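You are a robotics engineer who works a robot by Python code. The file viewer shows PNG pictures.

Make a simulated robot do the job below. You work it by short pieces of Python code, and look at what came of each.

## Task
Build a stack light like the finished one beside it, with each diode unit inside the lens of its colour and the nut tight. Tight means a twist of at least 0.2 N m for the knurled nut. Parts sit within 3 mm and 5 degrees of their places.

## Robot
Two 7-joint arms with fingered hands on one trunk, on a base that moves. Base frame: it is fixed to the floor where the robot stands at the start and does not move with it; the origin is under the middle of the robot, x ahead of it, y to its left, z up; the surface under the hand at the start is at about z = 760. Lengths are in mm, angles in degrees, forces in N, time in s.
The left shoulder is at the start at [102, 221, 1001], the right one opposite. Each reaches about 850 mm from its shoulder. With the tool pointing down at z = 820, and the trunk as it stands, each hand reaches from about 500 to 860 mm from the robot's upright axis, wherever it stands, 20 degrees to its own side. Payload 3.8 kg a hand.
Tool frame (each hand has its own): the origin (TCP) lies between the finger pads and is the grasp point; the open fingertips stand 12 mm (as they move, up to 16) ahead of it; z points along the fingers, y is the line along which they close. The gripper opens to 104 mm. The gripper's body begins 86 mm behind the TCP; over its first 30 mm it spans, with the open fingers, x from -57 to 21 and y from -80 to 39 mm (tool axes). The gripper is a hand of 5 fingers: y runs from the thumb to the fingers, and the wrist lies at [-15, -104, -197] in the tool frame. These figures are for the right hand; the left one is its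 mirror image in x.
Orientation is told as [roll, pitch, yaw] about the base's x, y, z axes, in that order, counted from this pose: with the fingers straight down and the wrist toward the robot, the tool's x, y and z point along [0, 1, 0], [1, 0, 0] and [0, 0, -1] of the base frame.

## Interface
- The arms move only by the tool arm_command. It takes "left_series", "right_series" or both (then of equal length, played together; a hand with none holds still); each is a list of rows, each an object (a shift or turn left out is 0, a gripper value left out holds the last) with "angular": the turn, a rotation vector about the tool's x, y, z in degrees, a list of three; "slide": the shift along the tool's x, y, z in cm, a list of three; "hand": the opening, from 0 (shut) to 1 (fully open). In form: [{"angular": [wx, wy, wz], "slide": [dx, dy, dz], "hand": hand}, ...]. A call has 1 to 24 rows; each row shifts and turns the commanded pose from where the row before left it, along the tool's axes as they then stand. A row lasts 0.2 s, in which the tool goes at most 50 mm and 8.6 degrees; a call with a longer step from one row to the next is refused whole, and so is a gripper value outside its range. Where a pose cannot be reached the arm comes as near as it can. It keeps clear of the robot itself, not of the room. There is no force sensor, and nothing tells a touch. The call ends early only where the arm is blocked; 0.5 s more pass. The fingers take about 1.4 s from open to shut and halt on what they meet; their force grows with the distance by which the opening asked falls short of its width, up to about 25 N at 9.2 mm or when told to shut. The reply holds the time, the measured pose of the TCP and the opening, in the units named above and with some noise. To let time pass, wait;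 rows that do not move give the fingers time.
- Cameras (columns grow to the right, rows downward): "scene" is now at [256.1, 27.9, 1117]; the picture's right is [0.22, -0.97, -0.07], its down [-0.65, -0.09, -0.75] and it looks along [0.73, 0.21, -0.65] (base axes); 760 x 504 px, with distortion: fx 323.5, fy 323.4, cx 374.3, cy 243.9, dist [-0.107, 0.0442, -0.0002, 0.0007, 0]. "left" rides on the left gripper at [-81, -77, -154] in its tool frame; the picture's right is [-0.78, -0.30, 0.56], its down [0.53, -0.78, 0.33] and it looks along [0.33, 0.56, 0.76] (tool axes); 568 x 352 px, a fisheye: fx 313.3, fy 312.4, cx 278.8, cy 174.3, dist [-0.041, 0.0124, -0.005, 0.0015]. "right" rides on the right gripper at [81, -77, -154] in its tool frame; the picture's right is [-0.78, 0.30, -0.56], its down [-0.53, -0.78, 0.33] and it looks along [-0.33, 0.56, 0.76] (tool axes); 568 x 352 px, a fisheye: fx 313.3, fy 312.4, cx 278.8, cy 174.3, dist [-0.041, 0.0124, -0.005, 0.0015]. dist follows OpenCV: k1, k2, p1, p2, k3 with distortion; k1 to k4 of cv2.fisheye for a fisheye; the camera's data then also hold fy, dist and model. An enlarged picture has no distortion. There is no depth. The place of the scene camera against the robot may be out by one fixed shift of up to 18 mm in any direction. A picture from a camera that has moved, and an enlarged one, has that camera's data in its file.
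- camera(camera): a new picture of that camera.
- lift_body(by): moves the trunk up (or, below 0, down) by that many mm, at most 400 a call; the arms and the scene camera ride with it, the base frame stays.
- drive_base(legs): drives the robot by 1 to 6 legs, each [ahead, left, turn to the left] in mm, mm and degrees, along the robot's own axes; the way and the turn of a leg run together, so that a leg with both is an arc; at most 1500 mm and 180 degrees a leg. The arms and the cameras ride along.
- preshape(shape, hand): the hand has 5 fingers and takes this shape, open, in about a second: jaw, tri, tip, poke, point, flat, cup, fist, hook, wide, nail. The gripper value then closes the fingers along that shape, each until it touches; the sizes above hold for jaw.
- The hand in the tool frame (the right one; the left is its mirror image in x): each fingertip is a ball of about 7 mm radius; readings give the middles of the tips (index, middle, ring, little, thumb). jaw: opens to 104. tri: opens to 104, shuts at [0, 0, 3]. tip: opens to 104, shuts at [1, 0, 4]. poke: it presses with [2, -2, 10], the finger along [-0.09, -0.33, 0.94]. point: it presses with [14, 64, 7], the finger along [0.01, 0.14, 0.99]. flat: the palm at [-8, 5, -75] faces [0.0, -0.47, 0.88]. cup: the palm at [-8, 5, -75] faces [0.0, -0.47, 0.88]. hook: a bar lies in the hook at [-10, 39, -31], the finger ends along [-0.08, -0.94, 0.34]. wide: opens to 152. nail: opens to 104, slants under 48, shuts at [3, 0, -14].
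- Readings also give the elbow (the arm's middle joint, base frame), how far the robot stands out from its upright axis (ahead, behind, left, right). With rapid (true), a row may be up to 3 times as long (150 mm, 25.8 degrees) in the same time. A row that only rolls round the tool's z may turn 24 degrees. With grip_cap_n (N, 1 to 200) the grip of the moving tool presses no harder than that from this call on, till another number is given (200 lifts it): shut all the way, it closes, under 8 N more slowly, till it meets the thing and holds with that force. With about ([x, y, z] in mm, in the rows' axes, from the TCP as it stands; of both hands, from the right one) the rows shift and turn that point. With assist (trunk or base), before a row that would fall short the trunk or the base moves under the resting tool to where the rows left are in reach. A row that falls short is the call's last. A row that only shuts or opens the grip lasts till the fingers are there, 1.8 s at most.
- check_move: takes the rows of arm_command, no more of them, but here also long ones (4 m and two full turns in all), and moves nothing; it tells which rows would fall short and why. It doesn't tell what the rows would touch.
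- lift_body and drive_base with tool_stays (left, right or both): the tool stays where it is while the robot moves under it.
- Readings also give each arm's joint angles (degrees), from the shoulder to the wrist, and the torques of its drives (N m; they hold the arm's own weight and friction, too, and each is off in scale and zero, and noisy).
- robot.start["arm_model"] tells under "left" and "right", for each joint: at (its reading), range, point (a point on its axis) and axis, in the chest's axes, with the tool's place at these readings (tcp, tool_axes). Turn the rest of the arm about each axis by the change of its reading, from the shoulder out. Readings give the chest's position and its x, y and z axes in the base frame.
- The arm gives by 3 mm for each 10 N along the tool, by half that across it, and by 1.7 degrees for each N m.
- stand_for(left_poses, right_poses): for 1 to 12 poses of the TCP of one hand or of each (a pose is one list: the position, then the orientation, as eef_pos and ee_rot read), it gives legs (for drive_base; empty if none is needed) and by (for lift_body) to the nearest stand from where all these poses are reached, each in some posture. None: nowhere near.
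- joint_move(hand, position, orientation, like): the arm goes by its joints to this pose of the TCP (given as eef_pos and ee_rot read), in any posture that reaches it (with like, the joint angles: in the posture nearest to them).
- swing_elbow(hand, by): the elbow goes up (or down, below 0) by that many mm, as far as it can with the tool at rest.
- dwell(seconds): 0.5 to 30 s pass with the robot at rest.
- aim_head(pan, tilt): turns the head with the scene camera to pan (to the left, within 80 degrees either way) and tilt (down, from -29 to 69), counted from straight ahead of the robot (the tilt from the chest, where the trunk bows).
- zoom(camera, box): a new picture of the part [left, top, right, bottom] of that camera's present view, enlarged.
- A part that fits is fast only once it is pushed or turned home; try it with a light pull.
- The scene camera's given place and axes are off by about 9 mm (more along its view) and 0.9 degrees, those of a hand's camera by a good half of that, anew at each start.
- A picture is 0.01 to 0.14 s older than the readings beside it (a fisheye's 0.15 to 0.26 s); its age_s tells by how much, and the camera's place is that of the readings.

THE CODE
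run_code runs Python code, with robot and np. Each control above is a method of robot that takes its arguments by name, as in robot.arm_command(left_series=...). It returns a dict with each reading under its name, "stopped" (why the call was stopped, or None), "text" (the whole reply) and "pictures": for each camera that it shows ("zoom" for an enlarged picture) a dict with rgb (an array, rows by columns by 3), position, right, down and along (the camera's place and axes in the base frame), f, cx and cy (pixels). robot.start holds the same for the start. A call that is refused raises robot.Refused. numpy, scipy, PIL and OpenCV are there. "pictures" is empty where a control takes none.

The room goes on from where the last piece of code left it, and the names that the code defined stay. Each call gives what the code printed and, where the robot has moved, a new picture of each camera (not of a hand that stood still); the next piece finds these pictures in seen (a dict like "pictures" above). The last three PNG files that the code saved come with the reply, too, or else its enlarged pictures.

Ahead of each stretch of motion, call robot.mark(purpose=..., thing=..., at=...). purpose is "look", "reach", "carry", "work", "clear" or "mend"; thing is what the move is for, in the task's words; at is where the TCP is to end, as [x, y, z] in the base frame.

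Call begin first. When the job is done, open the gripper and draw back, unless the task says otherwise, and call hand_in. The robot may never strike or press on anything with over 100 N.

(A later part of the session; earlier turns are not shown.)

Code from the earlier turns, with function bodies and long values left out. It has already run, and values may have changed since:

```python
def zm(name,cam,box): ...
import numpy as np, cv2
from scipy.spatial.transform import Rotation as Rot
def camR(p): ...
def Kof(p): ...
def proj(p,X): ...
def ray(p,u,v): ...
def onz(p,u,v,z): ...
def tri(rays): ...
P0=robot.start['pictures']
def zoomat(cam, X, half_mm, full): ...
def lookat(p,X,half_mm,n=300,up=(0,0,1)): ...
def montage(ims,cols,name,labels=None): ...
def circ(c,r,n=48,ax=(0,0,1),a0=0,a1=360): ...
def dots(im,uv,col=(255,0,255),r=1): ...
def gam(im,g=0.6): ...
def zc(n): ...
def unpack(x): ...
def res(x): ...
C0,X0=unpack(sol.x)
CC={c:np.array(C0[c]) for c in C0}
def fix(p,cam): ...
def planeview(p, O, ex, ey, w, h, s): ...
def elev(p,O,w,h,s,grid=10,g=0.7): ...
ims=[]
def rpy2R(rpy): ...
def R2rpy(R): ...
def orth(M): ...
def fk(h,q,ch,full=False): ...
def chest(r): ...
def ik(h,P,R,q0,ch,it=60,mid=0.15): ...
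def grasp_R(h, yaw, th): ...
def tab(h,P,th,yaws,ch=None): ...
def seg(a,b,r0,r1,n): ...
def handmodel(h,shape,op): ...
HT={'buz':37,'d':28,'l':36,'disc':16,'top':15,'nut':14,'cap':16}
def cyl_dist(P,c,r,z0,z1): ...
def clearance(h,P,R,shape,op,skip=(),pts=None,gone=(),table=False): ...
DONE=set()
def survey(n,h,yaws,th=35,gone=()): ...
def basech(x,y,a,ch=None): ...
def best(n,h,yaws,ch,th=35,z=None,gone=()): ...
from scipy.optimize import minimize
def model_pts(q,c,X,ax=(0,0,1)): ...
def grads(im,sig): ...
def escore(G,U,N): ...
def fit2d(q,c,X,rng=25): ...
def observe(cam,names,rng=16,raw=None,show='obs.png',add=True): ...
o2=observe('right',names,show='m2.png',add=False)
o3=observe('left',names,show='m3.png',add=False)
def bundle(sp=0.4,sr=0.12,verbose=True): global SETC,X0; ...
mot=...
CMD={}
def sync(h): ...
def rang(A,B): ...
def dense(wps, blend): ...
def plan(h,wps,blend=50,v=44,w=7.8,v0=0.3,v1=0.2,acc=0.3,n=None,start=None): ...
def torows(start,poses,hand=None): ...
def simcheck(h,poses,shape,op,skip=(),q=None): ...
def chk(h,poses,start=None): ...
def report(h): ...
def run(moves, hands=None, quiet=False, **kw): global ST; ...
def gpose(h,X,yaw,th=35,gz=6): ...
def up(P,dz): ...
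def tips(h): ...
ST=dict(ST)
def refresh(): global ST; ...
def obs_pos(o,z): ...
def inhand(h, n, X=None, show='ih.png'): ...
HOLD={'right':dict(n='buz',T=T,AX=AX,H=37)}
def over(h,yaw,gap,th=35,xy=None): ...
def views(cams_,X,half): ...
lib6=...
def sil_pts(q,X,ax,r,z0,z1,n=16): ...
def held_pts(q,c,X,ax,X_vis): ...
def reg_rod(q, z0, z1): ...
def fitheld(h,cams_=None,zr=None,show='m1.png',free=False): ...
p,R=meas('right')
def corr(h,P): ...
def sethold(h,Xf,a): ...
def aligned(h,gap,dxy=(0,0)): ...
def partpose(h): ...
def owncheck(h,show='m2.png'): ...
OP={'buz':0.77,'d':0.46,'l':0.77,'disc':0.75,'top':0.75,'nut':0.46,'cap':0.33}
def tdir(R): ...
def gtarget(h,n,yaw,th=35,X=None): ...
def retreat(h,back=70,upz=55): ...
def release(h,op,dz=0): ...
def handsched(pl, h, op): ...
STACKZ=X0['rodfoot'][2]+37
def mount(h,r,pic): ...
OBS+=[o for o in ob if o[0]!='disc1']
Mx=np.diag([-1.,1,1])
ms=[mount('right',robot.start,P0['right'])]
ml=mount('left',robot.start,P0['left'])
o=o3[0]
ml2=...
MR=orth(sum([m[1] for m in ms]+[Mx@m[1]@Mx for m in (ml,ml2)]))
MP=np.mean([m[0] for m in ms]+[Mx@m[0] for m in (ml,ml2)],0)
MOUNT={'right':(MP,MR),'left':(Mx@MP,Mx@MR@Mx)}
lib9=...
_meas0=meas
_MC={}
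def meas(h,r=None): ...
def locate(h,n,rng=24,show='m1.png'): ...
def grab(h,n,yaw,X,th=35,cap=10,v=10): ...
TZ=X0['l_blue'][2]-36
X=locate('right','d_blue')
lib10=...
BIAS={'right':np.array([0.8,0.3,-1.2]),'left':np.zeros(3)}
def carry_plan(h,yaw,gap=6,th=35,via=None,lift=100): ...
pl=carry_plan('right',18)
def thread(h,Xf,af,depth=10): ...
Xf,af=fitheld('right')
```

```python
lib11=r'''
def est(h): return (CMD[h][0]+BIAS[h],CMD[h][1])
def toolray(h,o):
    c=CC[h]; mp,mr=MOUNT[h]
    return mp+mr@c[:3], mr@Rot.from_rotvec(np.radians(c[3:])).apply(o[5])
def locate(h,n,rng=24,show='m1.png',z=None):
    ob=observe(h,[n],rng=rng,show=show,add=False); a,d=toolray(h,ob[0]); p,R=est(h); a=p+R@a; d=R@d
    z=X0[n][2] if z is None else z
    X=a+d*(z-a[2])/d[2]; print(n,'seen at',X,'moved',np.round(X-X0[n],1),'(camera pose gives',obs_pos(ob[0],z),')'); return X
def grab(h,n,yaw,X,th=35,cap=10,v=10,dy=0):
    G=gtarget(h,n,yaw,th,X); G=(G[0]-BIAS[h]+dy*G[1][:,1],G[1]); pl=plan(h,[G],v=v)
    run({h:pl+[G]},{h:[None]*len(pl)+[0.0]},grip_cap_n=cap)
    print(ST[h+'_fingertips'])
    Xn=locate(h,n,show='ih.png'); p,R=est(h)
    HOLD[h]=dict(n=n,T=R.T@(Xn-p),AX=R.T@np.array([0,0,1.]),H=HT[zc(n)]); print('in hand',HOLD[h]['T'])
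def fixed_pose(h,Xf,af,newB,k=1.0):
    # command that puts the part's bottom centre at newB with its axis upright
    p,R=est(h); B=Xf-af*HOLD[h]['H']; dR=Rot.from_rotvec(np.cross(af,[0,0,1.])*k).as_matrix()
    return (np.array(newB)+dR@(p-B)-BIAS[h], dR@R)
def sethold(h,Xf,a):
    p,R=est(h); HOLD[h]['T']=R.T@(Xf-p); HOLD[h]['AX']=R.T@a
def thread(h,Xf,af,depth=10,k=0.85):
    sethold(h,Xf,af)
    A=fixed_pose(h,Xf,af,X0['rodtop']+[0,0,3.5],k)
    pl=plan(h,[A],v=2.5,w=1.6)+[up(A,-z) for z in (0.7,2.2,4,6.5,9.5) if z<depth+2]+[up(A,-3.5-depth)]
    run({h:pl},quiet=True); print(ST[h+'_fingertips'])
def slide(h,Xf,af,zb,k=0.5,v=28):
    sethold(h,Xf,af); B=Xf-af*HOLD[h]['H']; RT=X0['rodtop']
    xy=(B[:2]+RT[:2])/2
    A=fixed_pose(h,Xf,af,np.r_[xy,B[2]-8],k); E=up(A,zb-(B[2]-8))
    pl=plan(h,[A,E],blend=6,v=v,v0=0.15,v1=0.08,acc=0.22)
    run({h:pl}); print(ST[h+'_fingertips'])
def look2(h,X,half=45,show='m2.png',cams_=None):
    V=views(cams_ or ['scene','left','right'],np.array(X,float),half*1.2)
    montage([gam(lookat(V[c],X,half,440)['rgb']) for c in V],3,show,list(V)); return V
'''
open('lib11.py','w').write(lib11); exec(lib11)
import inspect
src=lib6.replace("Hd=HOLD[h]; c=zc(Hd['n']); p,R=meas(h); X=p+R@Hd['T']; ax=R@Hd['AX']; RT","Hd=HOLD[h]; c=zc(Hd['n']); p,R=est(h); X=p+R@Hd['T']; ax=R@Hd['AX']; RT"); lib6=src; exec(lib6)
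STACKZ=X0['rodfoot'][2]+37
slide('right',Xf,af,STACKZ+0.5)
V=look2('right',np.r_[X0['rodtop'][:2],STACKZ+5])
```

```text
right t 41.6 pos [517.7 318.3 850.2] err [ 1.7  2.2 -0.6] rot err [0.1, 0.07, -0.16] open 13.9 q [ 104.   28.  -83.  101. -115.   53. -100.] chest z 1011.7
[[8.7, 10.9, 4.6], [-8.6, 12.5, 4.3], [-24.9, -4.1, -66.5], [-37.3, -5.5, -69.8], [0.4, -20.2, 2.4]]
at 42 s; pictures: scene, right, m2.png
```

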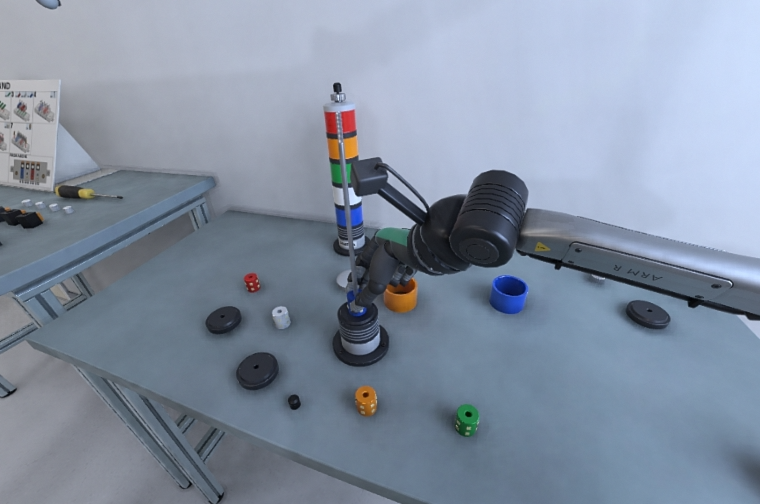

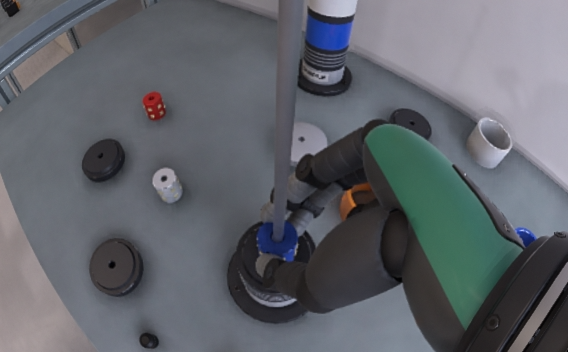

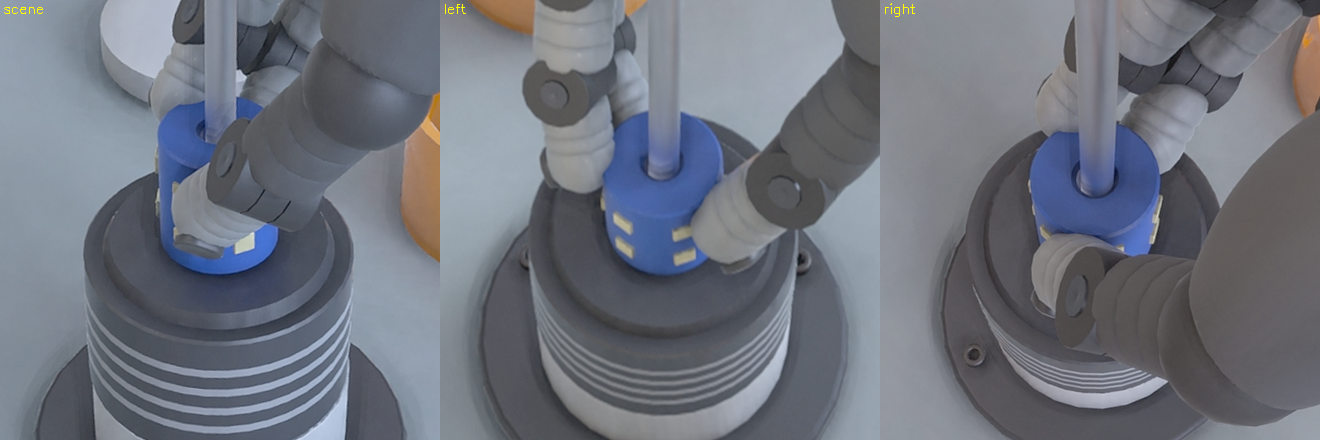

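```python
lib12=r'''
LABEL={'buz':'buzzer (ribbed unit)','top':'grey top cover','nut':'knurled nut','cap':'black rod cap'}
def lab(n):
    return LABEL.get(n) or (n[2:]+' diode unit' if n[:2]=='d_' else n[2:]+' lens' if n[:2]=='l_' else 'black spacer disc')
def reach_plan(h,n,yaw,th=35,hov=22,via=None,first=None):
    G=gtarget(h,n,yaw,th); G=(G[0]-BIAS[h],G[1])
    wps=([first] if first is not None else [])+(via or [])+[up(G,hov+60),up(G,hov)]
    return plan(h,wps,blend=[50]*(len(wps)-1)),G
'''
open('lib12.py','w').write(lib12); exec(lib12)
DONE.add('d_blue')
rt=retreat('right',70,35)
pl,G=reach_plan('right','l_blue',12,first=rt,hov=24)
simcheck('right',pl,'tri',70,skip=('l_blue',))
robot.mark(purpose='clear',thing='blue diode unit',at=rt[0].tolist())
release('right',0.42,-0.5)
robot.mark(purpose='reach',thing='blue lens',at=G[0].tolist())
run({'right':pl},{'right':handsched(pl,'right',OP['l'])})
X=locate('right','l_blue')
```

```text
right 11 rows; joint margin (32, 7, 10) ikerr 0.0 qend [  96.   48.  -77.   86.  -91.   43. -140.] clear [('stack', (17, 0)), ('rod', (31, 0)), ('table', (34, 10)), ('l_orange', (56, 0))]
right t 46.8 pos [656.6 104.4 811.9] err [ 1.9 -0.1 -0.1] rot err [-0.06, -0.03, -0.05] open 80.1 q [  95.   48.  -77.   86.  -92.   44. -140.] chest z 1014.3
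l_blue seen at [653.3 106.2 796.9] moved [-1.7 -0.5  0. ] (camera pose gives [654.8 106.  796.9] )
at 47 s; pictures: scene, right, m1.png
```

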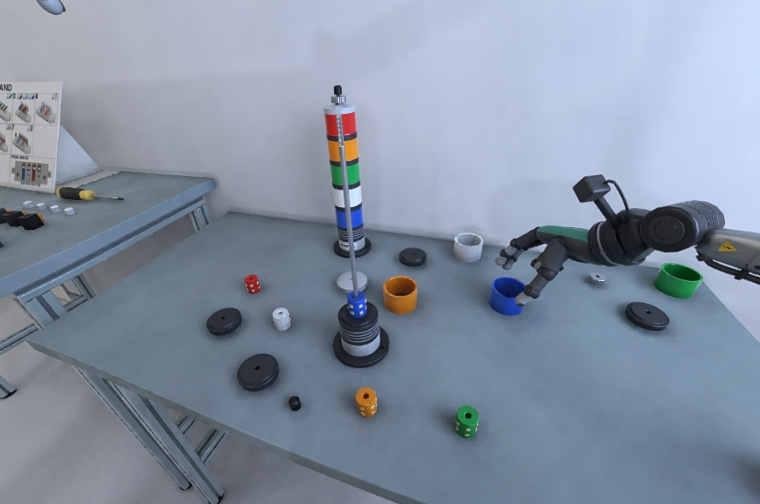

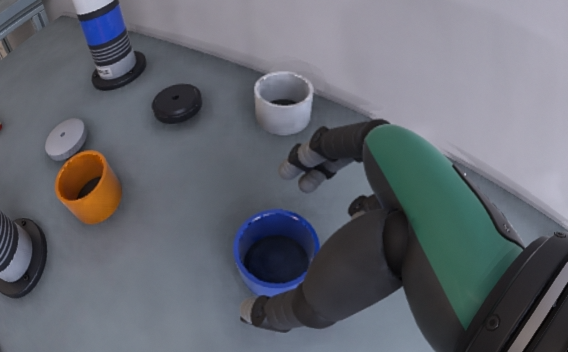

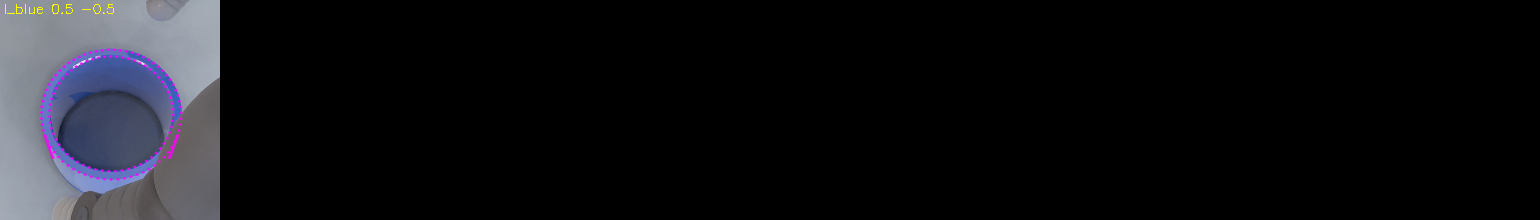

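```python
X=X+[0.7,0.2,0]; BIAS['right']=np.array([1.5,0.5,-0.9])
grab('right','l_blue',12,X,cap=8,dy=1.5)
```

```text
right t 50.2 pos [655.2 105.7 789.1] err [0.7 1.5 1.4] rot err [0.02, 0.0, -0.05] open 49.4 q [  93.   48.  -77.   85.  -93.   41. -141.] chest z 1014.3
[[8.4, 31.0, 4.4], [-8.7, 32.1, 3.3], [-25.7, -7.0, -59.7], [-35.4, -8.5, -65.9], [0.3, -34.1, 3.6]]
l_blue seen at [654.9 106.1 796.9] moved [-0.1 -0.7  0. ] (camera pose gives [655.1 107.5 796.9] )
in hand [ 7.  -0.7 -7.4]
at 50 s; pictures: scene, right, ih.png
```

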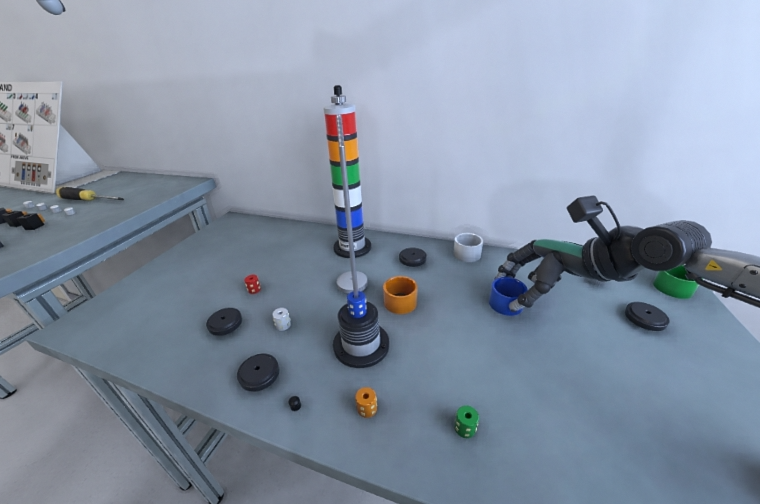

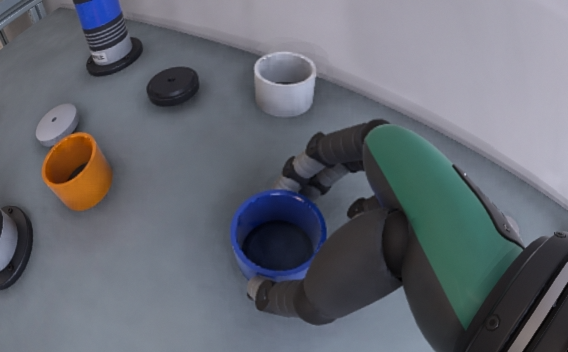

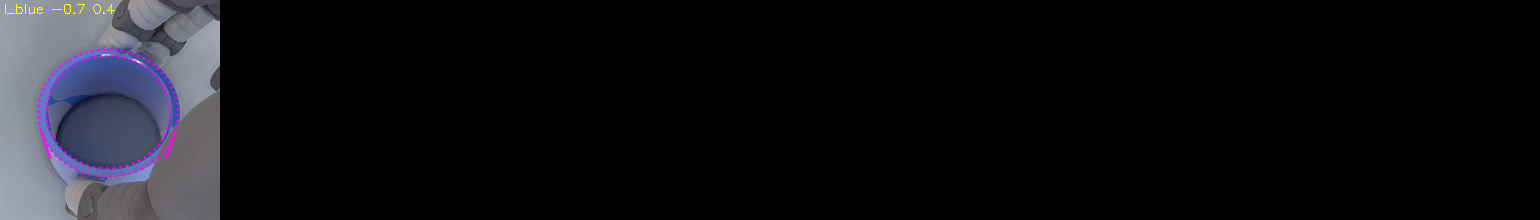

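```python
src=mot[mot.index('def plan('):mot.index('def torows')]
plan2=r'''
def plan(h,wps,blend=50,v=44,w=7.8,v0=0.3,v1=0.2,acc=0.3,n=None,start=None,alat=13):
    D,lerp=dense([start or CMD[h]]+list(wps),blend)
    ds=np.array([max(np.linalg.norm(b[0]-a[0])/v,np.degrees((a[1].inv()*b[1]).magnitude())/w,1e-9) for a,b in zip(D,D[1:])])
    s=np.r_[0,np.cumsum(ds)]; L=s[-1]
    g=np.linspace(0,L,400); dg=g[1]-g[0]
    Pp=np.array([d[0] for d in D]); Pg=np.stack([np.interp(g,s,Pp[:,k]) for k in range(3)],1)
    from scipy.ndimage import gaussian_filter1d
    V1=gaussian_filter1d(np.gradient(Pg,dg,axis=0),3,axis=0,mode='nearest'); A=np.linalg.norm(np.gradient(V1,dg,axis=0),axis=1)
    vel=np.minimum(1,np.sqrt(alat/np.maximum(A,1e-9))); vel=np.maximum(vel,0.15); vel[0]=v0/2; vel[-1]=v1/2
    for i in range(1,400): vel[i]=min(vel[i],np.sqrt(vel[i-1]**2+2*acc*dg))
    for i in range(398,-1,-1): vel[i]=min(vel[i],np.sqrt(vel[i+1]**2+2*acc*0.7*dg))
    T=np.r_[0,np.cumsum(np.diff(g)/((vel[1:]+vel[:-1])/2))]
    N=max(int(np.ceil(T[-1])),1,n or 1)
    ss=np.interp(np.linspace(0,T[-1],N+1)[1:],T,g); out=[]
    for x in ss:
        i=min(np.searchsorted(s,x,side='right')-1,len(ds)-1); p,q=lerp(D[i],D[i+1],min(1,(x-s[i])/ds[i])); out.append((p,q.as_matrix()))
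    return out
def lens_plan(h,yaw,zb,th=35,via=None,lift=100):
    Hv=over(h,yaw,0,th); Hv=(Hv[0]-BIAS[h],Hv[1]); p0=CMD[h]
    d=(p0[0]-Hv[0])[:2]; d/=np.linalg.norm(d)
    mid=(np.r_[Hv[0][:2]+d*90,Hv[0][2]+30],Hv[1])
    wps=([up(p0,lift),mid] if via is None else via)+[up(Hv,32),up(Hv,zb-X0['rodtop'][2])]
    return plan(h,wps,blend=[70]*(len(wps)-2)+[28],v1=0.12)
'''
open('plan2.py','w').write(plan2); exec(plan2)
plR=lens_plan('right',18,STACKZ+5)
simcheck('right',plR,'tri',56,skip=('l_blue','stack'))
print(np.array([p+R@HOLD['right']['T']-[0,0,36]-X0['rodtop']+BIAS['right'] for p,R in plR]))
# the left hand's commanded pose: it has not moved since the start
CMD['left']=(np.array([386.5,533.0,1187.6]),rpy2R([0,0,6.1]))
for yaw in (-15,0,15):
    plL,G=reach_plan('left','disc3',yaw,hov=24)
    print(yaw); simcheck('left',plL+[G],'tip',78,skip=('disc3',))
```

```text
right 23 rows; joint margin (31, 7, 0) ikerr 0.0 qend [ 108.   29.  -87.  103. -115.   49.  -98.] clear [('table', (23, 0)), ('rod', (24, 15)), ('l_orange', (68, 22)), ('flange', (72, 22))]
[[ 139.6 -211.8 -311.2]
 [ 139.5 -211.7 -285.5]
 [ 137.1 -208.1 -247.4]
 [ 130.4 -197.8 -205.9]
 [ 119.5 -181.3 -167.5]
 [ 106.6 -161.7 -131. ]
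 [  93.7 -142.1  -94.6]
 [  80.7 -122.6  -58.1]
 [  67.8 -102.9  -21.8]
 [  52.6  -79.9    9.6]
 [  36.7  -55.8   27. ]
 [  20.5  -31.1   31.2]
 [   8.1  -12.3   29.5]
 [   1.4   -2.1   18.2]
 [   0.     0.    -5. ]
 [   0.     0.   -41.2]
 [   0.     0.   -84.5]
 [   0.     0.  -127.8]
 [   0.     0.  -169.8]
 [   0.     0.  -203.8]
 [   0.     0.  -228.8]
 [   0.     0.  -244.8]
 [   0.     0.  -251.9]]
-15
left 14 rows; joint margin (2, 6, 0) ikerr 0.0 qend [ 84.  88. -77. 113. 122. -42.  -4.] clear [('table', (1, 13)), ('d_white', (17, 13)), ('disc4', (21, 13)), ('flange', (67, 13))]
0
left 14 rows; joint margin (2, 6, 0) ikerr 0.0 qend [ 86.  94. -81. 123. 104. -30.  23.] clear [('table', (1, 13)), ('d_white', (16, 13)), ('disc4', (27, 13)), ('cap', (57, 13))]
15
left 14 rows; joint margin (2, 6, 0) ikerr 0.0 qend [ 84.  97. -82. 132.  69. -28.  65.] clear [('table', (1, 13)), ('d_white', (23, 13)), ('disc4', (42, 13)), ('cap', (46, 13))]
at 50 s; pictures: none, as the robot has not moved
```

```python
plL,G=reach_plan('left','disc3',10,hov=24)
plL=[CMD['left']]*6+plL
robot.mark(purpose='carry',thing='blue lens over the rod onto the buzzer (the left hand reaches for a disc meanwhile)',at=(plR[-1][0]-[0,0,8]).tolist())
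run({'right':plR,'left':plL},{'left':[None]*6+[OP['disc']]})
V=look2('right',np.r_[X0['rodtop'][:2],STACKZ+10],50)
```

```text
right t 55.2 pos [514.4 316.5 861.2] err [-0.5  0.4  1.3] rot err [0.43, 0.13, -0.18] open 48.3 q [ 109.   29.  -88.  103. -114.   48.  -97.] chest z 1012.3
left t 55.2 pos [426.8 442.1 798.3] err [-0.   1.6  1. ] rot err [0.15, 0.08, -0.04] open 79.1 q [ 99.  98. -90. 130.  85. -33.  48.] chest z 1012.3
at 55 s; pictures: scene, right, left, m2.png
```

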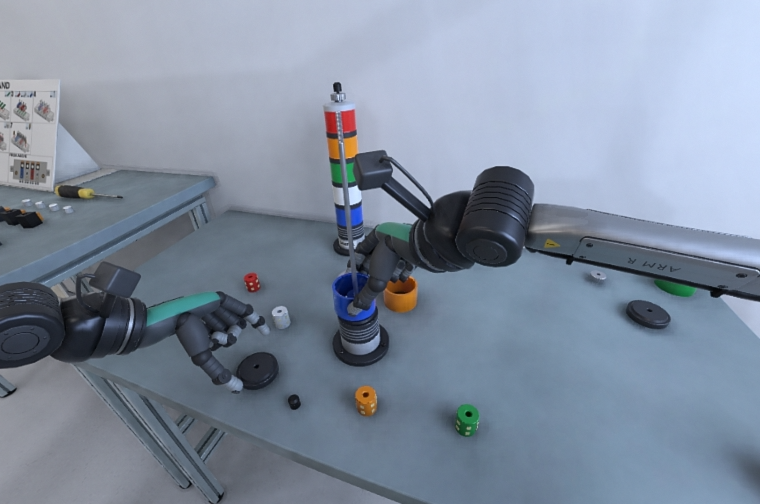

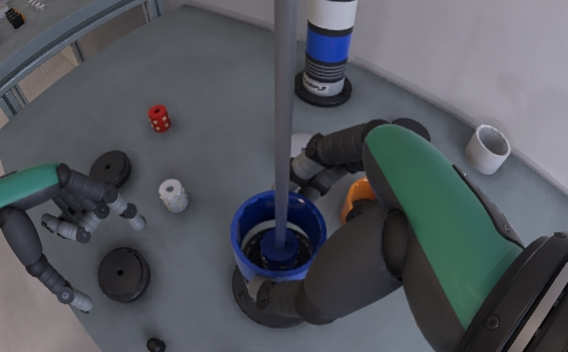

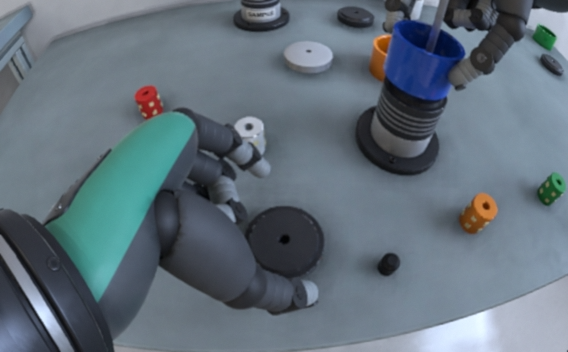

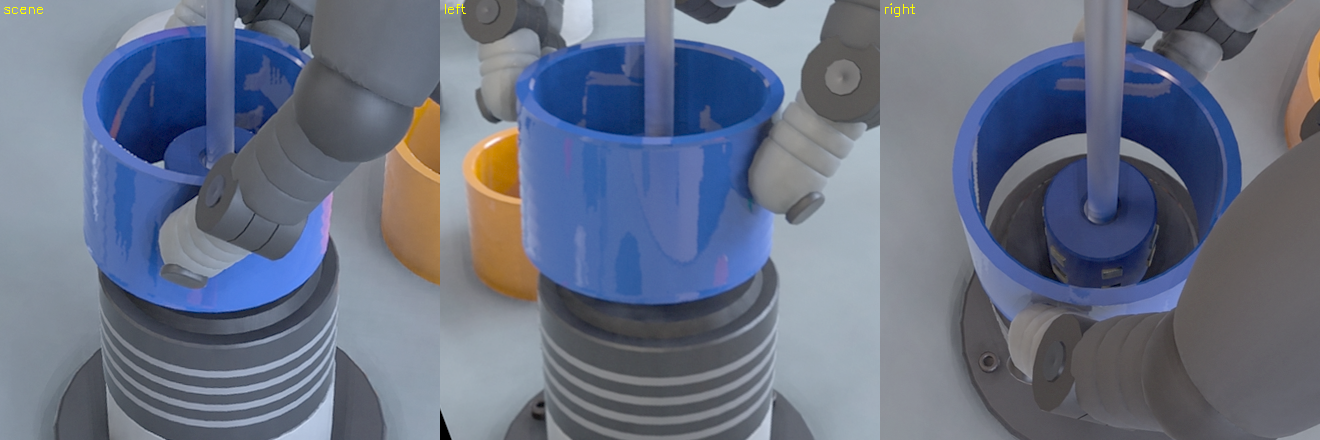

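```python
lib13=r'''
def reg_feat(q,feats,rng=22):
    Zu=np.array([0,0,1.]); G=grads(q['rgb'],1.0); Us=[];Ns=[]
    for r,z0,z1 in feats:
        U,N=sil_pts(q,np.r_[X0['rodtop'][:2],0],Zu,r,z0,z1,30); Us.append(U);Ns.append(N)
    U=np.vstack(Us);N=np.vstack(Ns); m=(U[:,1]>2)&(U[:,1]<q['rgb'].shape[0]-3); U=U[m];N=N[m]
    sh=np.arange(-rng,rng,0.1); s=sh[np.argmax([escore(G,U+[a,0],N) for a in sh])]
    q=dict(q); q['cx']=q['cx']+s
    return q,s,U+[s,0]
def fitQ(h,Q,RU,half,show,own=True,wv=2e-4,vfree0=False):
    Hd=HOLD[h]; c=zc(Hd['n']); p,R=est(h); X=p+R@Hd['T']; ax=R@Hd['AX']; RT=X0['rodtop']; ks=list(Q)
    ppm={k:Q[k]['f']/np.linalg.norm(X-Q[k]['position']) for k in ks}
    def pose(x):
        a=ax+[x[3]/57.3,x[4]/57.3,0]; a/=np.linalg.norm(a); return X+x[:3]+(a-ax)*Hd['H']/2,a
    def pts(x,i,k):
        U,N=held_pts(Q[k],c,*pose(x),X)
        if i: U=U+[0,x[4+i]*ppm[k]]
        return U,N
    def cost(x,G):
        return -sum(escore(G[k],*pts(x,i,k)) for i,k in enumerate(ks))+2e-4*(x[3]**2+x[4]**2)+wv*np.sum(x[5:]**2)
    x=np.zeros(4+len(ks))
    for sig,st in ((5,2),(2.5,1),(1.2,0.4)):
        G={k:grads(Q[k]['rgb'],sig) for k in ks}
        for rep in range(2):
            x=minimize(cost,x,args=(G,),method='Nelder-Mead',options=dict(initial_simplex=np.vstack([x,x+np.eye(len(x))*st*(1-2*rep)]),xatol=0.02,fatol=1e-6,maxfev=600)).x
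    Xf,a=pose(x); B=Xf-a*Hd['H']
    montage([dots(dots(gam(Q[k]['rgb']).copy(),pts(x,i,k)[0],r=0.8),RU[k],(0,255,0),0.6) for i,k in enumerate(ks)],3,show,ks)
    print('\nfit',np.round(x,2).tolist(),'bottom - rod axis',np.round((B-RT)[:2],2).tolist(),'bottom z %.1f (tip %+.1f, stack %+.1f)'%(B[2],B[2]-RT[2],B[2]-STACKZ),'tilt',np.round(np.degrees(a[:2]),2).tolist())
    return Xf,a
def fitlens(h,cams_,show='m1.png'):
    Hd=HOLD[h]; p,R=est(h); X=p+R@Hd['T']; cen=np.r_[X0['rodtop'][:2],X[2]-28]; half=52
    V=views(cams_,cen,half*1.2); Q={};RU={}
    for k in V:
        q=lookat(V[k],cen,half,460)
        feats=[(2.9,X[2]-8,X[2]+45)]+([(28,STACKZ-8,STACKZ-36)] if k!=h else [])
        Q[k],s,RU[k]=reg_feat(q,feats); print(k,'shift mm %.2f'%(s*2*half/460),end='; ')
    return fitQ(h,Q,RU,half,show)
'''
open('lib13.py','w').write(lib13); exec(lib13)
Xf,af=fitlens('right',['scene','left','right'])
```

```text
scene shift mm 0.07; left shift mm -0.23; right shift mm 0.68; 
fit [0.4, 2.64, 2.12, 0.29, -2.35, -0.44, 3.27] bottom - rod axis [0.31, 3.38] bottom z 835.2 (tip -249.8, stack +7.1) tilt [0.29, -2.35]
at 55 s; pictures: m1.png
```

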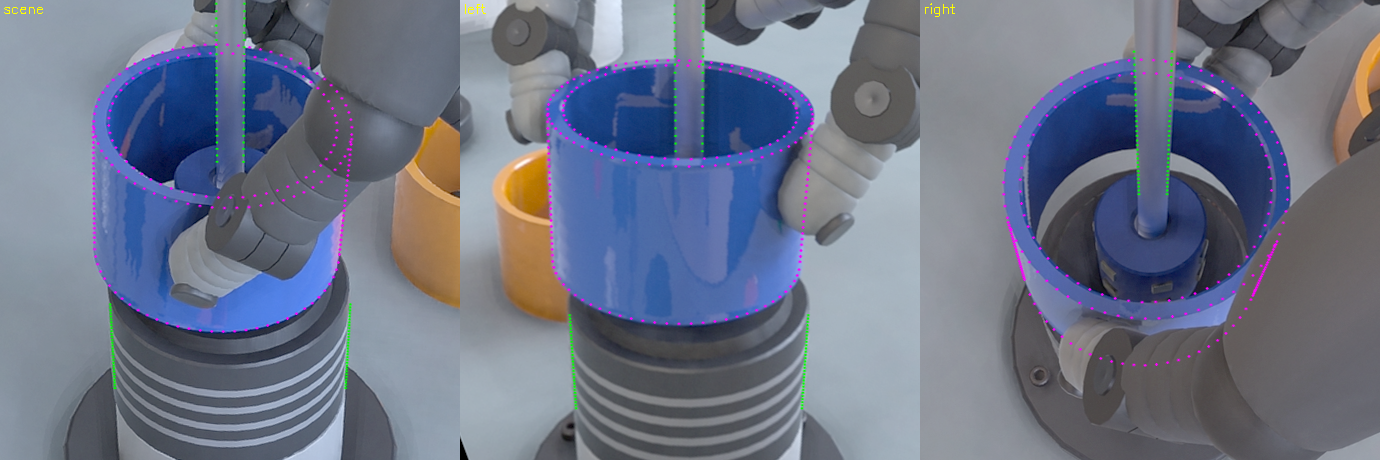

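```python
def seat(h,Xf,af,over_=0.3):
    sethold(h,Xf,af); xy=X0['rodtop'][:2]
    A=fixed_pose(h,Xf,af,np.r_[xy,STACKZ+2.5]); E=up(A,-5.5-over_)
    pl=plan(h,[A],v=2.5,w=1.5)+[up(A,-1),up(A,-2.6),up(A,-4.4),E]
    run({h:pl}); print(ST[h+'_fingertips'])
seat('right',Xf,af)
Xf,af=fitlens('right',['scene','left','right'])
```

```text
right t 57.3 pos [514.  313.7 850. ] err [-0.5 -0.1  0.4] rot err [0.28, -0.36, -0.22] open 48.6 q [ 109.   29.  -89.  103. -115.   50.  -97.] chest z 1012.4
[[8.6, 29.6, 3.5], [-8.7, 32.1, 3.3], [-25.2, -3.6, -66.0], [-37.3, -6.1, -70.3], [0.3, -34.1, 3.6]]
scene shift mm 0.18; left shift mm -0.05; right shift mm 0.99; 
fit [0.1, -0.96, 0.73, -0.15, 0.46, 1.51, 3.75] bottom - rod axis [0.15, -1.11] bottom z 825.5 (tip -259.5, stack -2.6) tilt [-0.15, 0.46]
at 57 s; pictures: scene, right, m1.png
```

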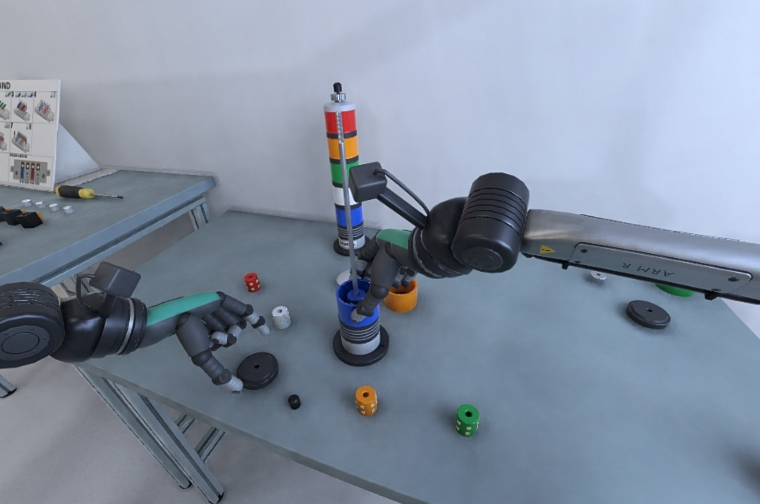

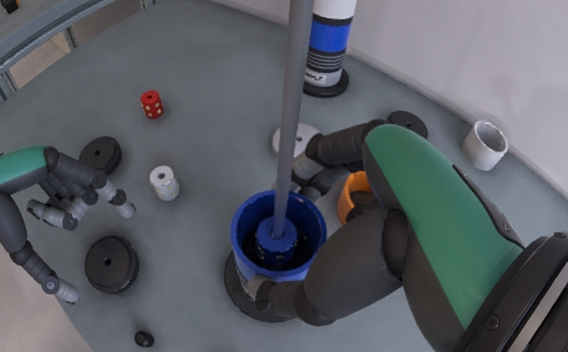

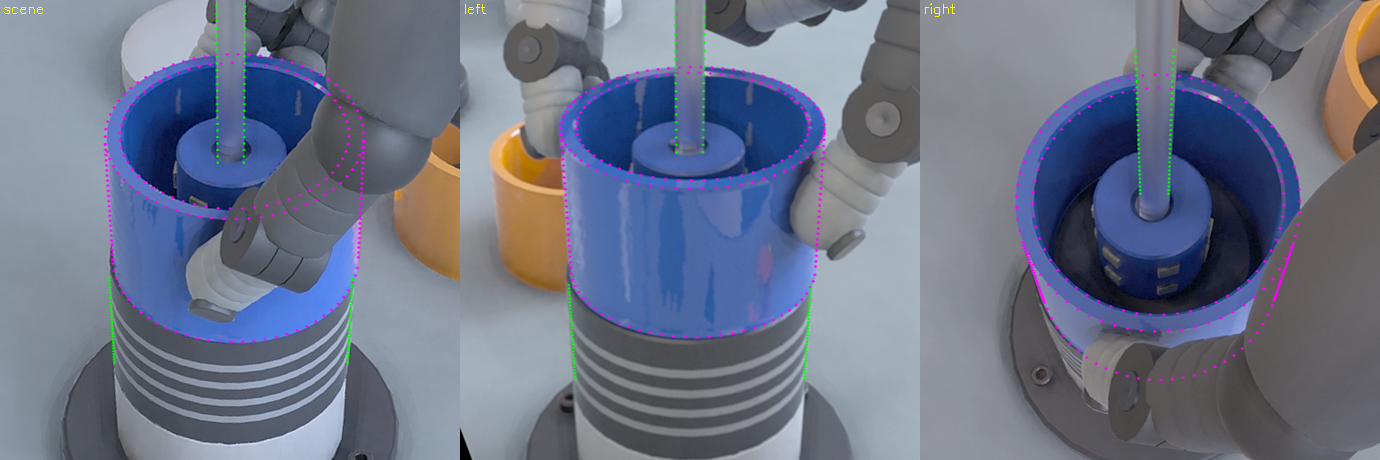

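```python
DONE.add('l_blue'); STACKZ=X0['rodfoot'][2]+34+36
c=CMD['right']; CMDs=c
P=(c[0]+[0,0.5,-0.5],c[1]); CMD['right']=P
rt=retreat('right',75,50)
pl,G=reach_plan('right','l_white',-60,first=rt,hov=24)
simcheck('right',pl+[G],'tri',80,skip=('l_white',)); CMD['right']=CMDs; chk('right',pl+[G])
print(ST['left_fingertips'])
ob=observe('left',['disc3','d_white','d_red','cap','d_orange','top','disc2','d_green'],rng=24,show='m1.png',add=False)
```

```text
right 18 rows; joint margin (20, 2, 17) ikerr 0.0 qend [ 109.   -3. -108.   34. -124.   64.  -50.] clear [('stack', (10, 0)), ('table', (10, 17)), ('wall', (19, 15)), ('disc2', (33, 17))]
check: every row is in reach
right fingertips at the last pose, as now bent (base frame): [[817.0, 155.0, 790.0], [804.0, 147.0, 780.0], [741.0, 151.0, 828.0], [729.0, 147.0, 824.0], [778.0, 207.0, 786.0]]
[[-0.3, 46.2, 4.2], [8.4, -4.1, -47.6], [24.7, -7.6, -55.5], [36.3, -7.4, -61.7], [-0.3, -45.6, 2.6]]
at 57 s; pictures: scene, m1.png
```

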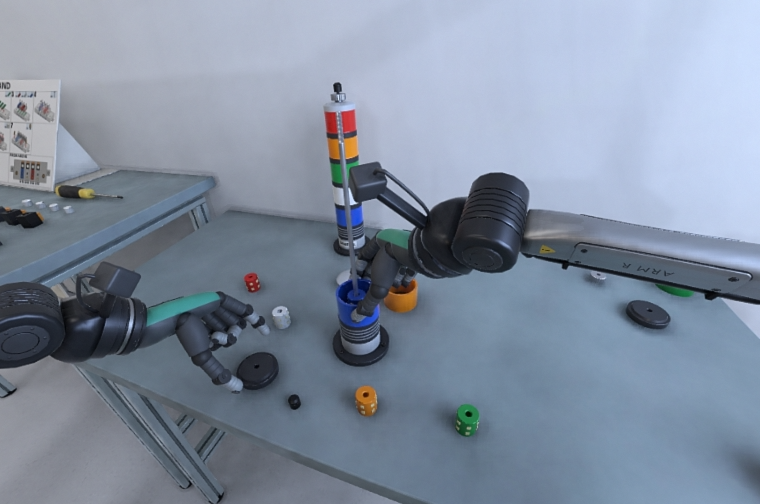

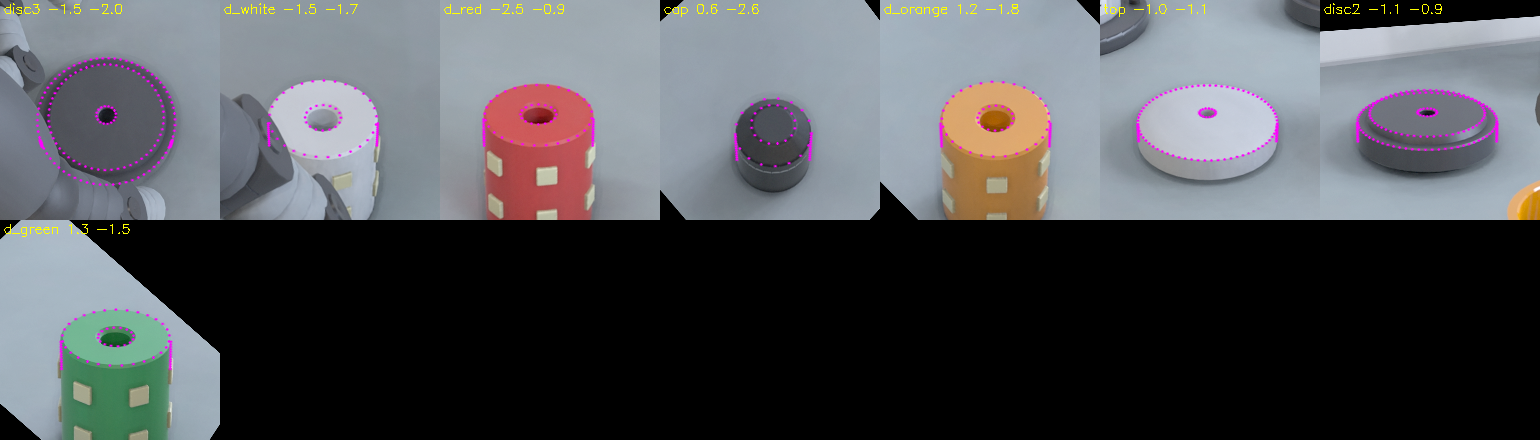

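```python
OBS+=ob
keep={n:X0[n].copy() for n in X0}
bundle(sp=0.8,sr=0.1)
X0['buz']=keep['buz']
TZ=X0['l_blue'][2]-36; STACKZ=X0['rodfoot'][2]+70; print(TZ,STACKZ)
p,R=est('left'); tp=np.array(ST['left_fingertips'])@R.T+p; print(tp,ST['left_eef_pos'],p)
ims=[]
for i in (0,4):
    V=views(['scene','right','left'],tp[i],25)
    for c in V:
        q=lookat(V[c],tp[i],20,300); im=gam(q['rgb']).copy(); cv2.circle(im,(150,150),int(7*7.5),(255,0,255),1); ims.append(im)
montage(ims,3,'m1.png')
```

```text
scene [0.23, 8.67, -12.18, 0.18, -0.41, -0.76] sd [1.27, 1.58, 1.63, 0.09, 0.12, 0.1]
left [1.34, 2.71, -1.25, -0.38, -0.11, 0.33] sd [1.45, 1.61, 1.42, 0.09, 0.09, 0.11]
right [-1.93, -3.1, 2.22, -0.07, -0.0, 0.18] sd [1.27, 1.59, 1.35, 0.09, 0.09, 0.12]
rms 0.11668673547294216 []
sets {1: [-0.15, 0.15, -0.3, -0.01, 0.01, -0.0], 2: [-0.3, -0.67, 0.66, 0.07, -0.03, 0.01], 3: [-0.58, 0.91, -0.18, -0.04, -0.04, 0.1], 4: [0.38, 0.34, 0.24, -0.09, -0.01, 0.01], 9: [-0.13, -0.1, -0.92, 0.05, -0.04, -0.04], 14: [0.39, -0.9, 0.39, -0.0, -0.0, -0.0]}
{'d_blue': [549.1, -30.3, 787.8], 'd_green': [422.6, 161.3, 787.8], 'd_orange': [418.5, 279.1, 787.8], 'd_white': [521.2, 453.5, 787.8], 'd_red': [589.0, 554.7, 787.8], 'disc1': [661.3, -106.7, 775.9], 'disc2': [750.7, 284.4, 775.9], 'disc3': [426.2, 438.3, 775.9], 'disc4': [497.2, 550.5, 775.9], 'top': [646.4, 378.2, 775.4], 'nut': [748.4, -57.2, 773.6], 'cap': [398.2, 367.3, 775.5], 'l_blue': [653.9, 106.9, 795.6], 'l_white': [794.7, 177.8, 795.6], 'l_green': [757.7, -185.7, 795.6], 'l_orange': [618.9, 281.5, 795.6], 'l_red': [429.9, -154.6, 795.6], 'rodfoot': [514.3, 317.7, 789.7], 'rodtop': [514.4, 317.7, 1083.5], 'samp': [771.0, 422.2, 1089.3]}
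Traceback (most recent call last):
  File "code48", line 5, in <module>
    X0['buz']=keep['buz']
              ~~~~^^^^^^^
KeyError: 'buz'
at 57 s; pictures: none, as the robot has not moved
```

```python
TZ=X0['l_blue'][2]-36; STACKZ=X0['rodfoot'][2]+70; print(TZ,STACKZ)
p,R=est('left'); tp=np.array(ST['left_fingertips'])@R.T+p; print(tp,ST['left_eef_pos'],p)
ims=[]
for i in (0,4):
    V=views(['scene','right','left'],tp[i],25)
    for c in V:
        q=lookat(V[c],tp[i],20,300); im=gam(q['rgb']).copy(); cv2.circle(im,(150,150),int(7*7.5),(255,0,255),1); ims.append(im)
montage(ims,3,'m1.png')
```

```text
759.575487604044 859.7100880728162
[[472.8 445.8 794. ]
 [416.8 473.4 831.4]
 [410.3 490.4 828.6]
 [408.2 503.3 827. ]
 [382.2 430.8 795.3]] [427.1, 442.1, 799.6] [426.8 440.4 797.3]
at 57 s; pictures: m1.png
```

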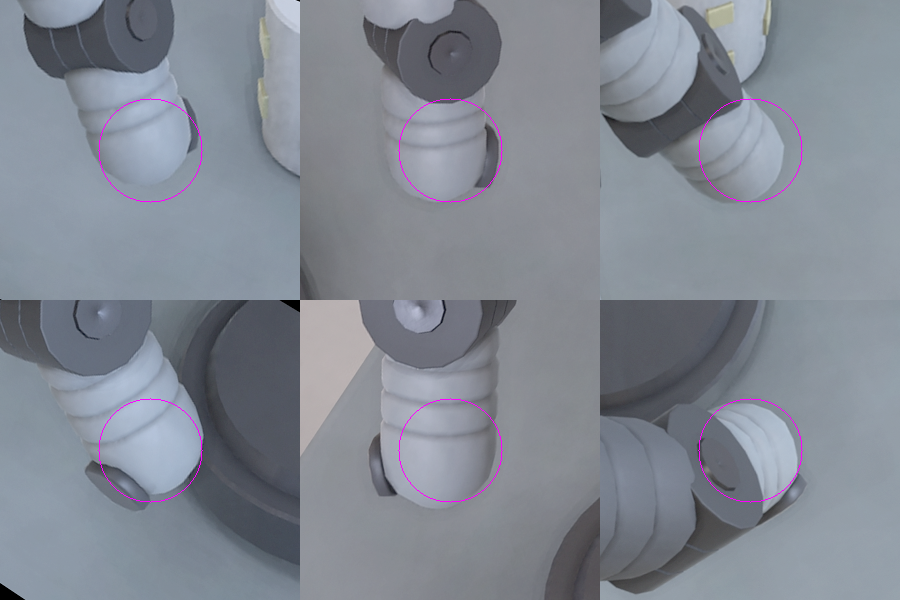

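```python
BIAS['left']=np.array([0,1.4,1.0])
X=locate('left','disc3')
c=CMD['right']; P=(c[0]+[0,0.5,-0.5],c[1])
robot.mark(purpose='clear',thing='blue lens',at=retreat('right',75,50)[0].tolist())
run({'right':[P,P]},{'right':[None,0.75]},quiet=True)
plR,G=reach_plan('right','l_white',-60,first=retreat('right',75,50),hov=26)
GL=gtarget('left','disc3',10,X=X); GL=(GL[0]-BIAS['left'],GL[1]); plL=plan('left',[GL],v=8)
plL=[CMD['left']]*4+plL
robot.mark(purpose='reach',thing='black spacer disc (left hand) and white lens (right hand)',at=GL[0].tolist())
run({'right':plR,'left':plL+[GL]*3},{'left':[None]*(len(plL)+2)+[0.0]},grip_cap_n=8)
print(ST['left_fingertips'])
def note_hold(h,n):
    Xn=locate(h,n,show='ih.png'); p,R=est(h)
    HOLD[h]=dict(n=n,T=R.T@(Xn-p),AX=R.T@np.array([0,0,1.]),H=HT[zc(n)]); print('in hand',HOLD[h]['T'])
note_hold('left','disc3')
V=look2('left',X-[0,0,5],48,cams_=['scene','left'])
```

```text
disc3 seen at [425.2 438.  775.9] moved [-0.9 -0.3  0. ] (camera pose gives [424.9 438.4 775.9] )
right t 63.1 pos [790.4 176.  813.5] err [-1.1 -0.4  1.1] rot err [0.09, 0.03, 0.03] open 77.3 q [ 107.   -1.  -94.   37. -135.   70.  -54.] chest z 1013.0
left t 63.1 pos [424.5 440.3 773.6] err [-0.4  1.7  2.6] rot err [0.1, 0.07, 0.02] open 54.4 q [ 96.  97. -92. 130.  81. -29.  50.] chest z 1013.0
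[[0.1, 31.5, 3.7], [8.4, -4.1, -47.6], [24.7, -7.6, -55.5], [36.3, -7.4, -61.7], [-0.2, -38.2, 3.0]]
disc3 seen at [423.6 438.2 775.9] moved [-2.6 -0.1  0. ] (camera pose gives [424.  438.4 775.9] )
in hand [-3.5 -1.6 -2.3]
at 63 s; pictures: scene, right, left, m1.png, ih.png, m2.png
```

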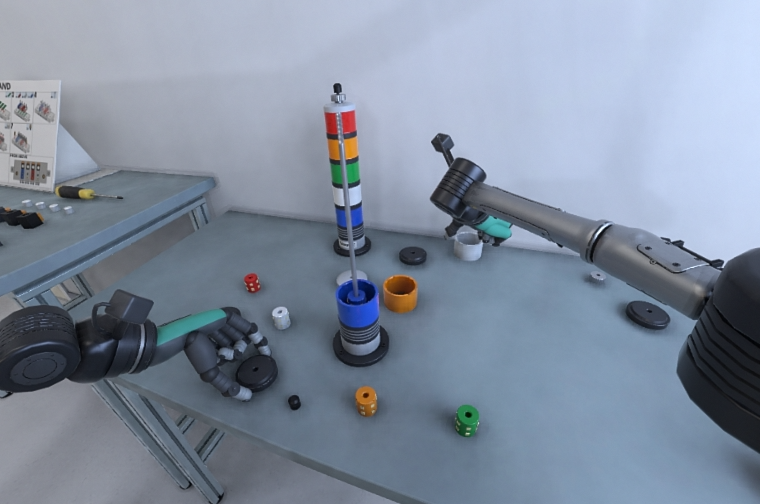

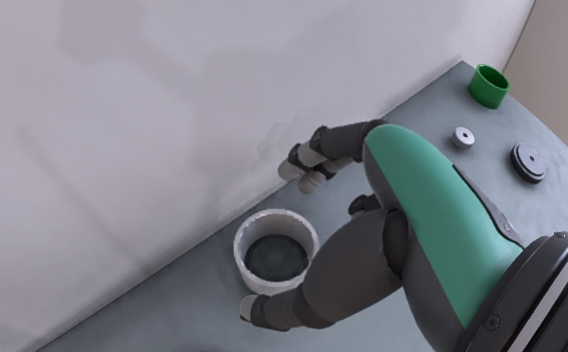

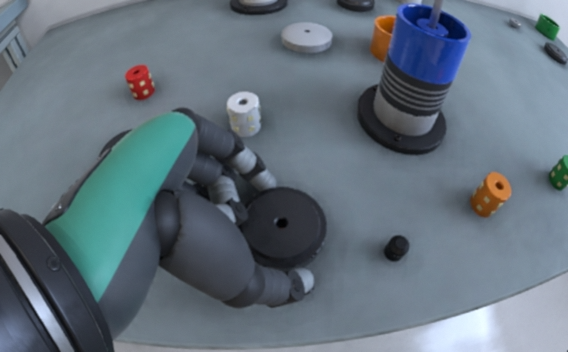

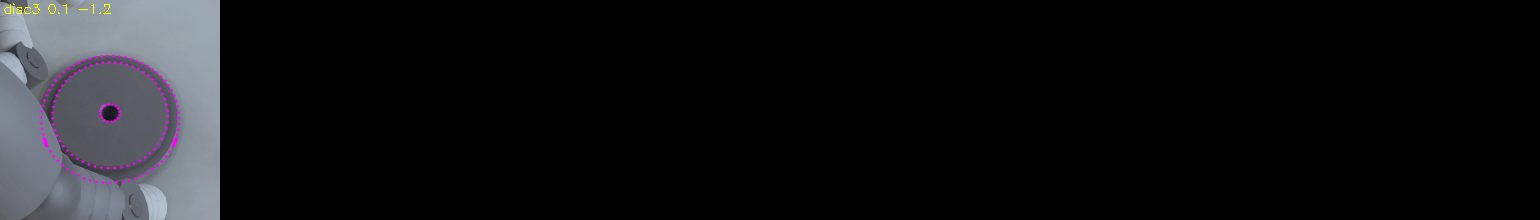

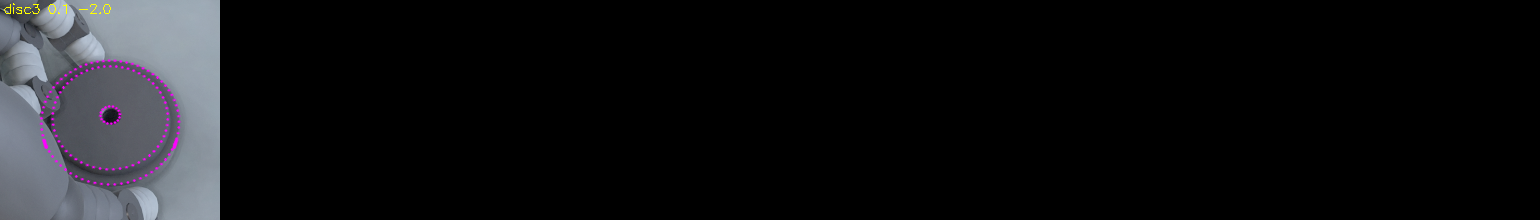

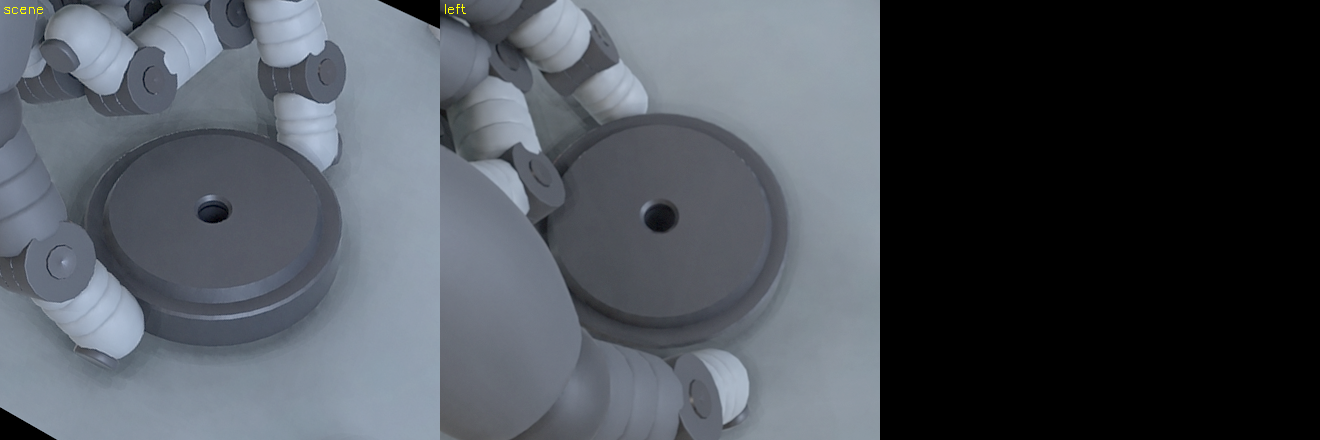

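```python
print(ST['left_joint torques'])
P=up(CMD['left'],2.5)
robot.mark(purpose='reach',thing='black spacer disc',at=P[0].tolist())
run({'left':[P,P,P]})
print(ST['left_fingertips'],ST['left_joint torques'],ST['left_eef_pos'])
note_hold('left','disc3')
V=look2('left',X-[0,0,5],48,cams_=['scene','left'])
```

```text
[5.74, 1.7, 6.85, 1.02, 0.05, 1.1, 0.0]
left t 64.2 pos [424.1 439.9 774.9] err [-0.8  1.3  1.4] rot err [0.1, 0.07, 0.08] open 50.4 q [ 96.  97. -92. 130.  81. -29.  50.] chest z 1013.0
[[0.4, 29.0, 3.7], [9.4, -3.7, -54.9], [25.3, -6.4, -62.2], [36.2, -7.1, -68.4], [-0.5, -37.0, 3.1]] [5.88, 1.67, 6.94, 1.18, 0.08, 1.09, 0.02] [424.4, 440.1, 775.7]
disc3 seen at [423.4 438.2 775.9] moved [-2.8 -0.1  0. ] (camera pose gives [422.8 438.1 775.9] )
in hand [-2.  -1.7 -0.3]
at 64 s; pictures: scene, left, ih.png, m2.png
```

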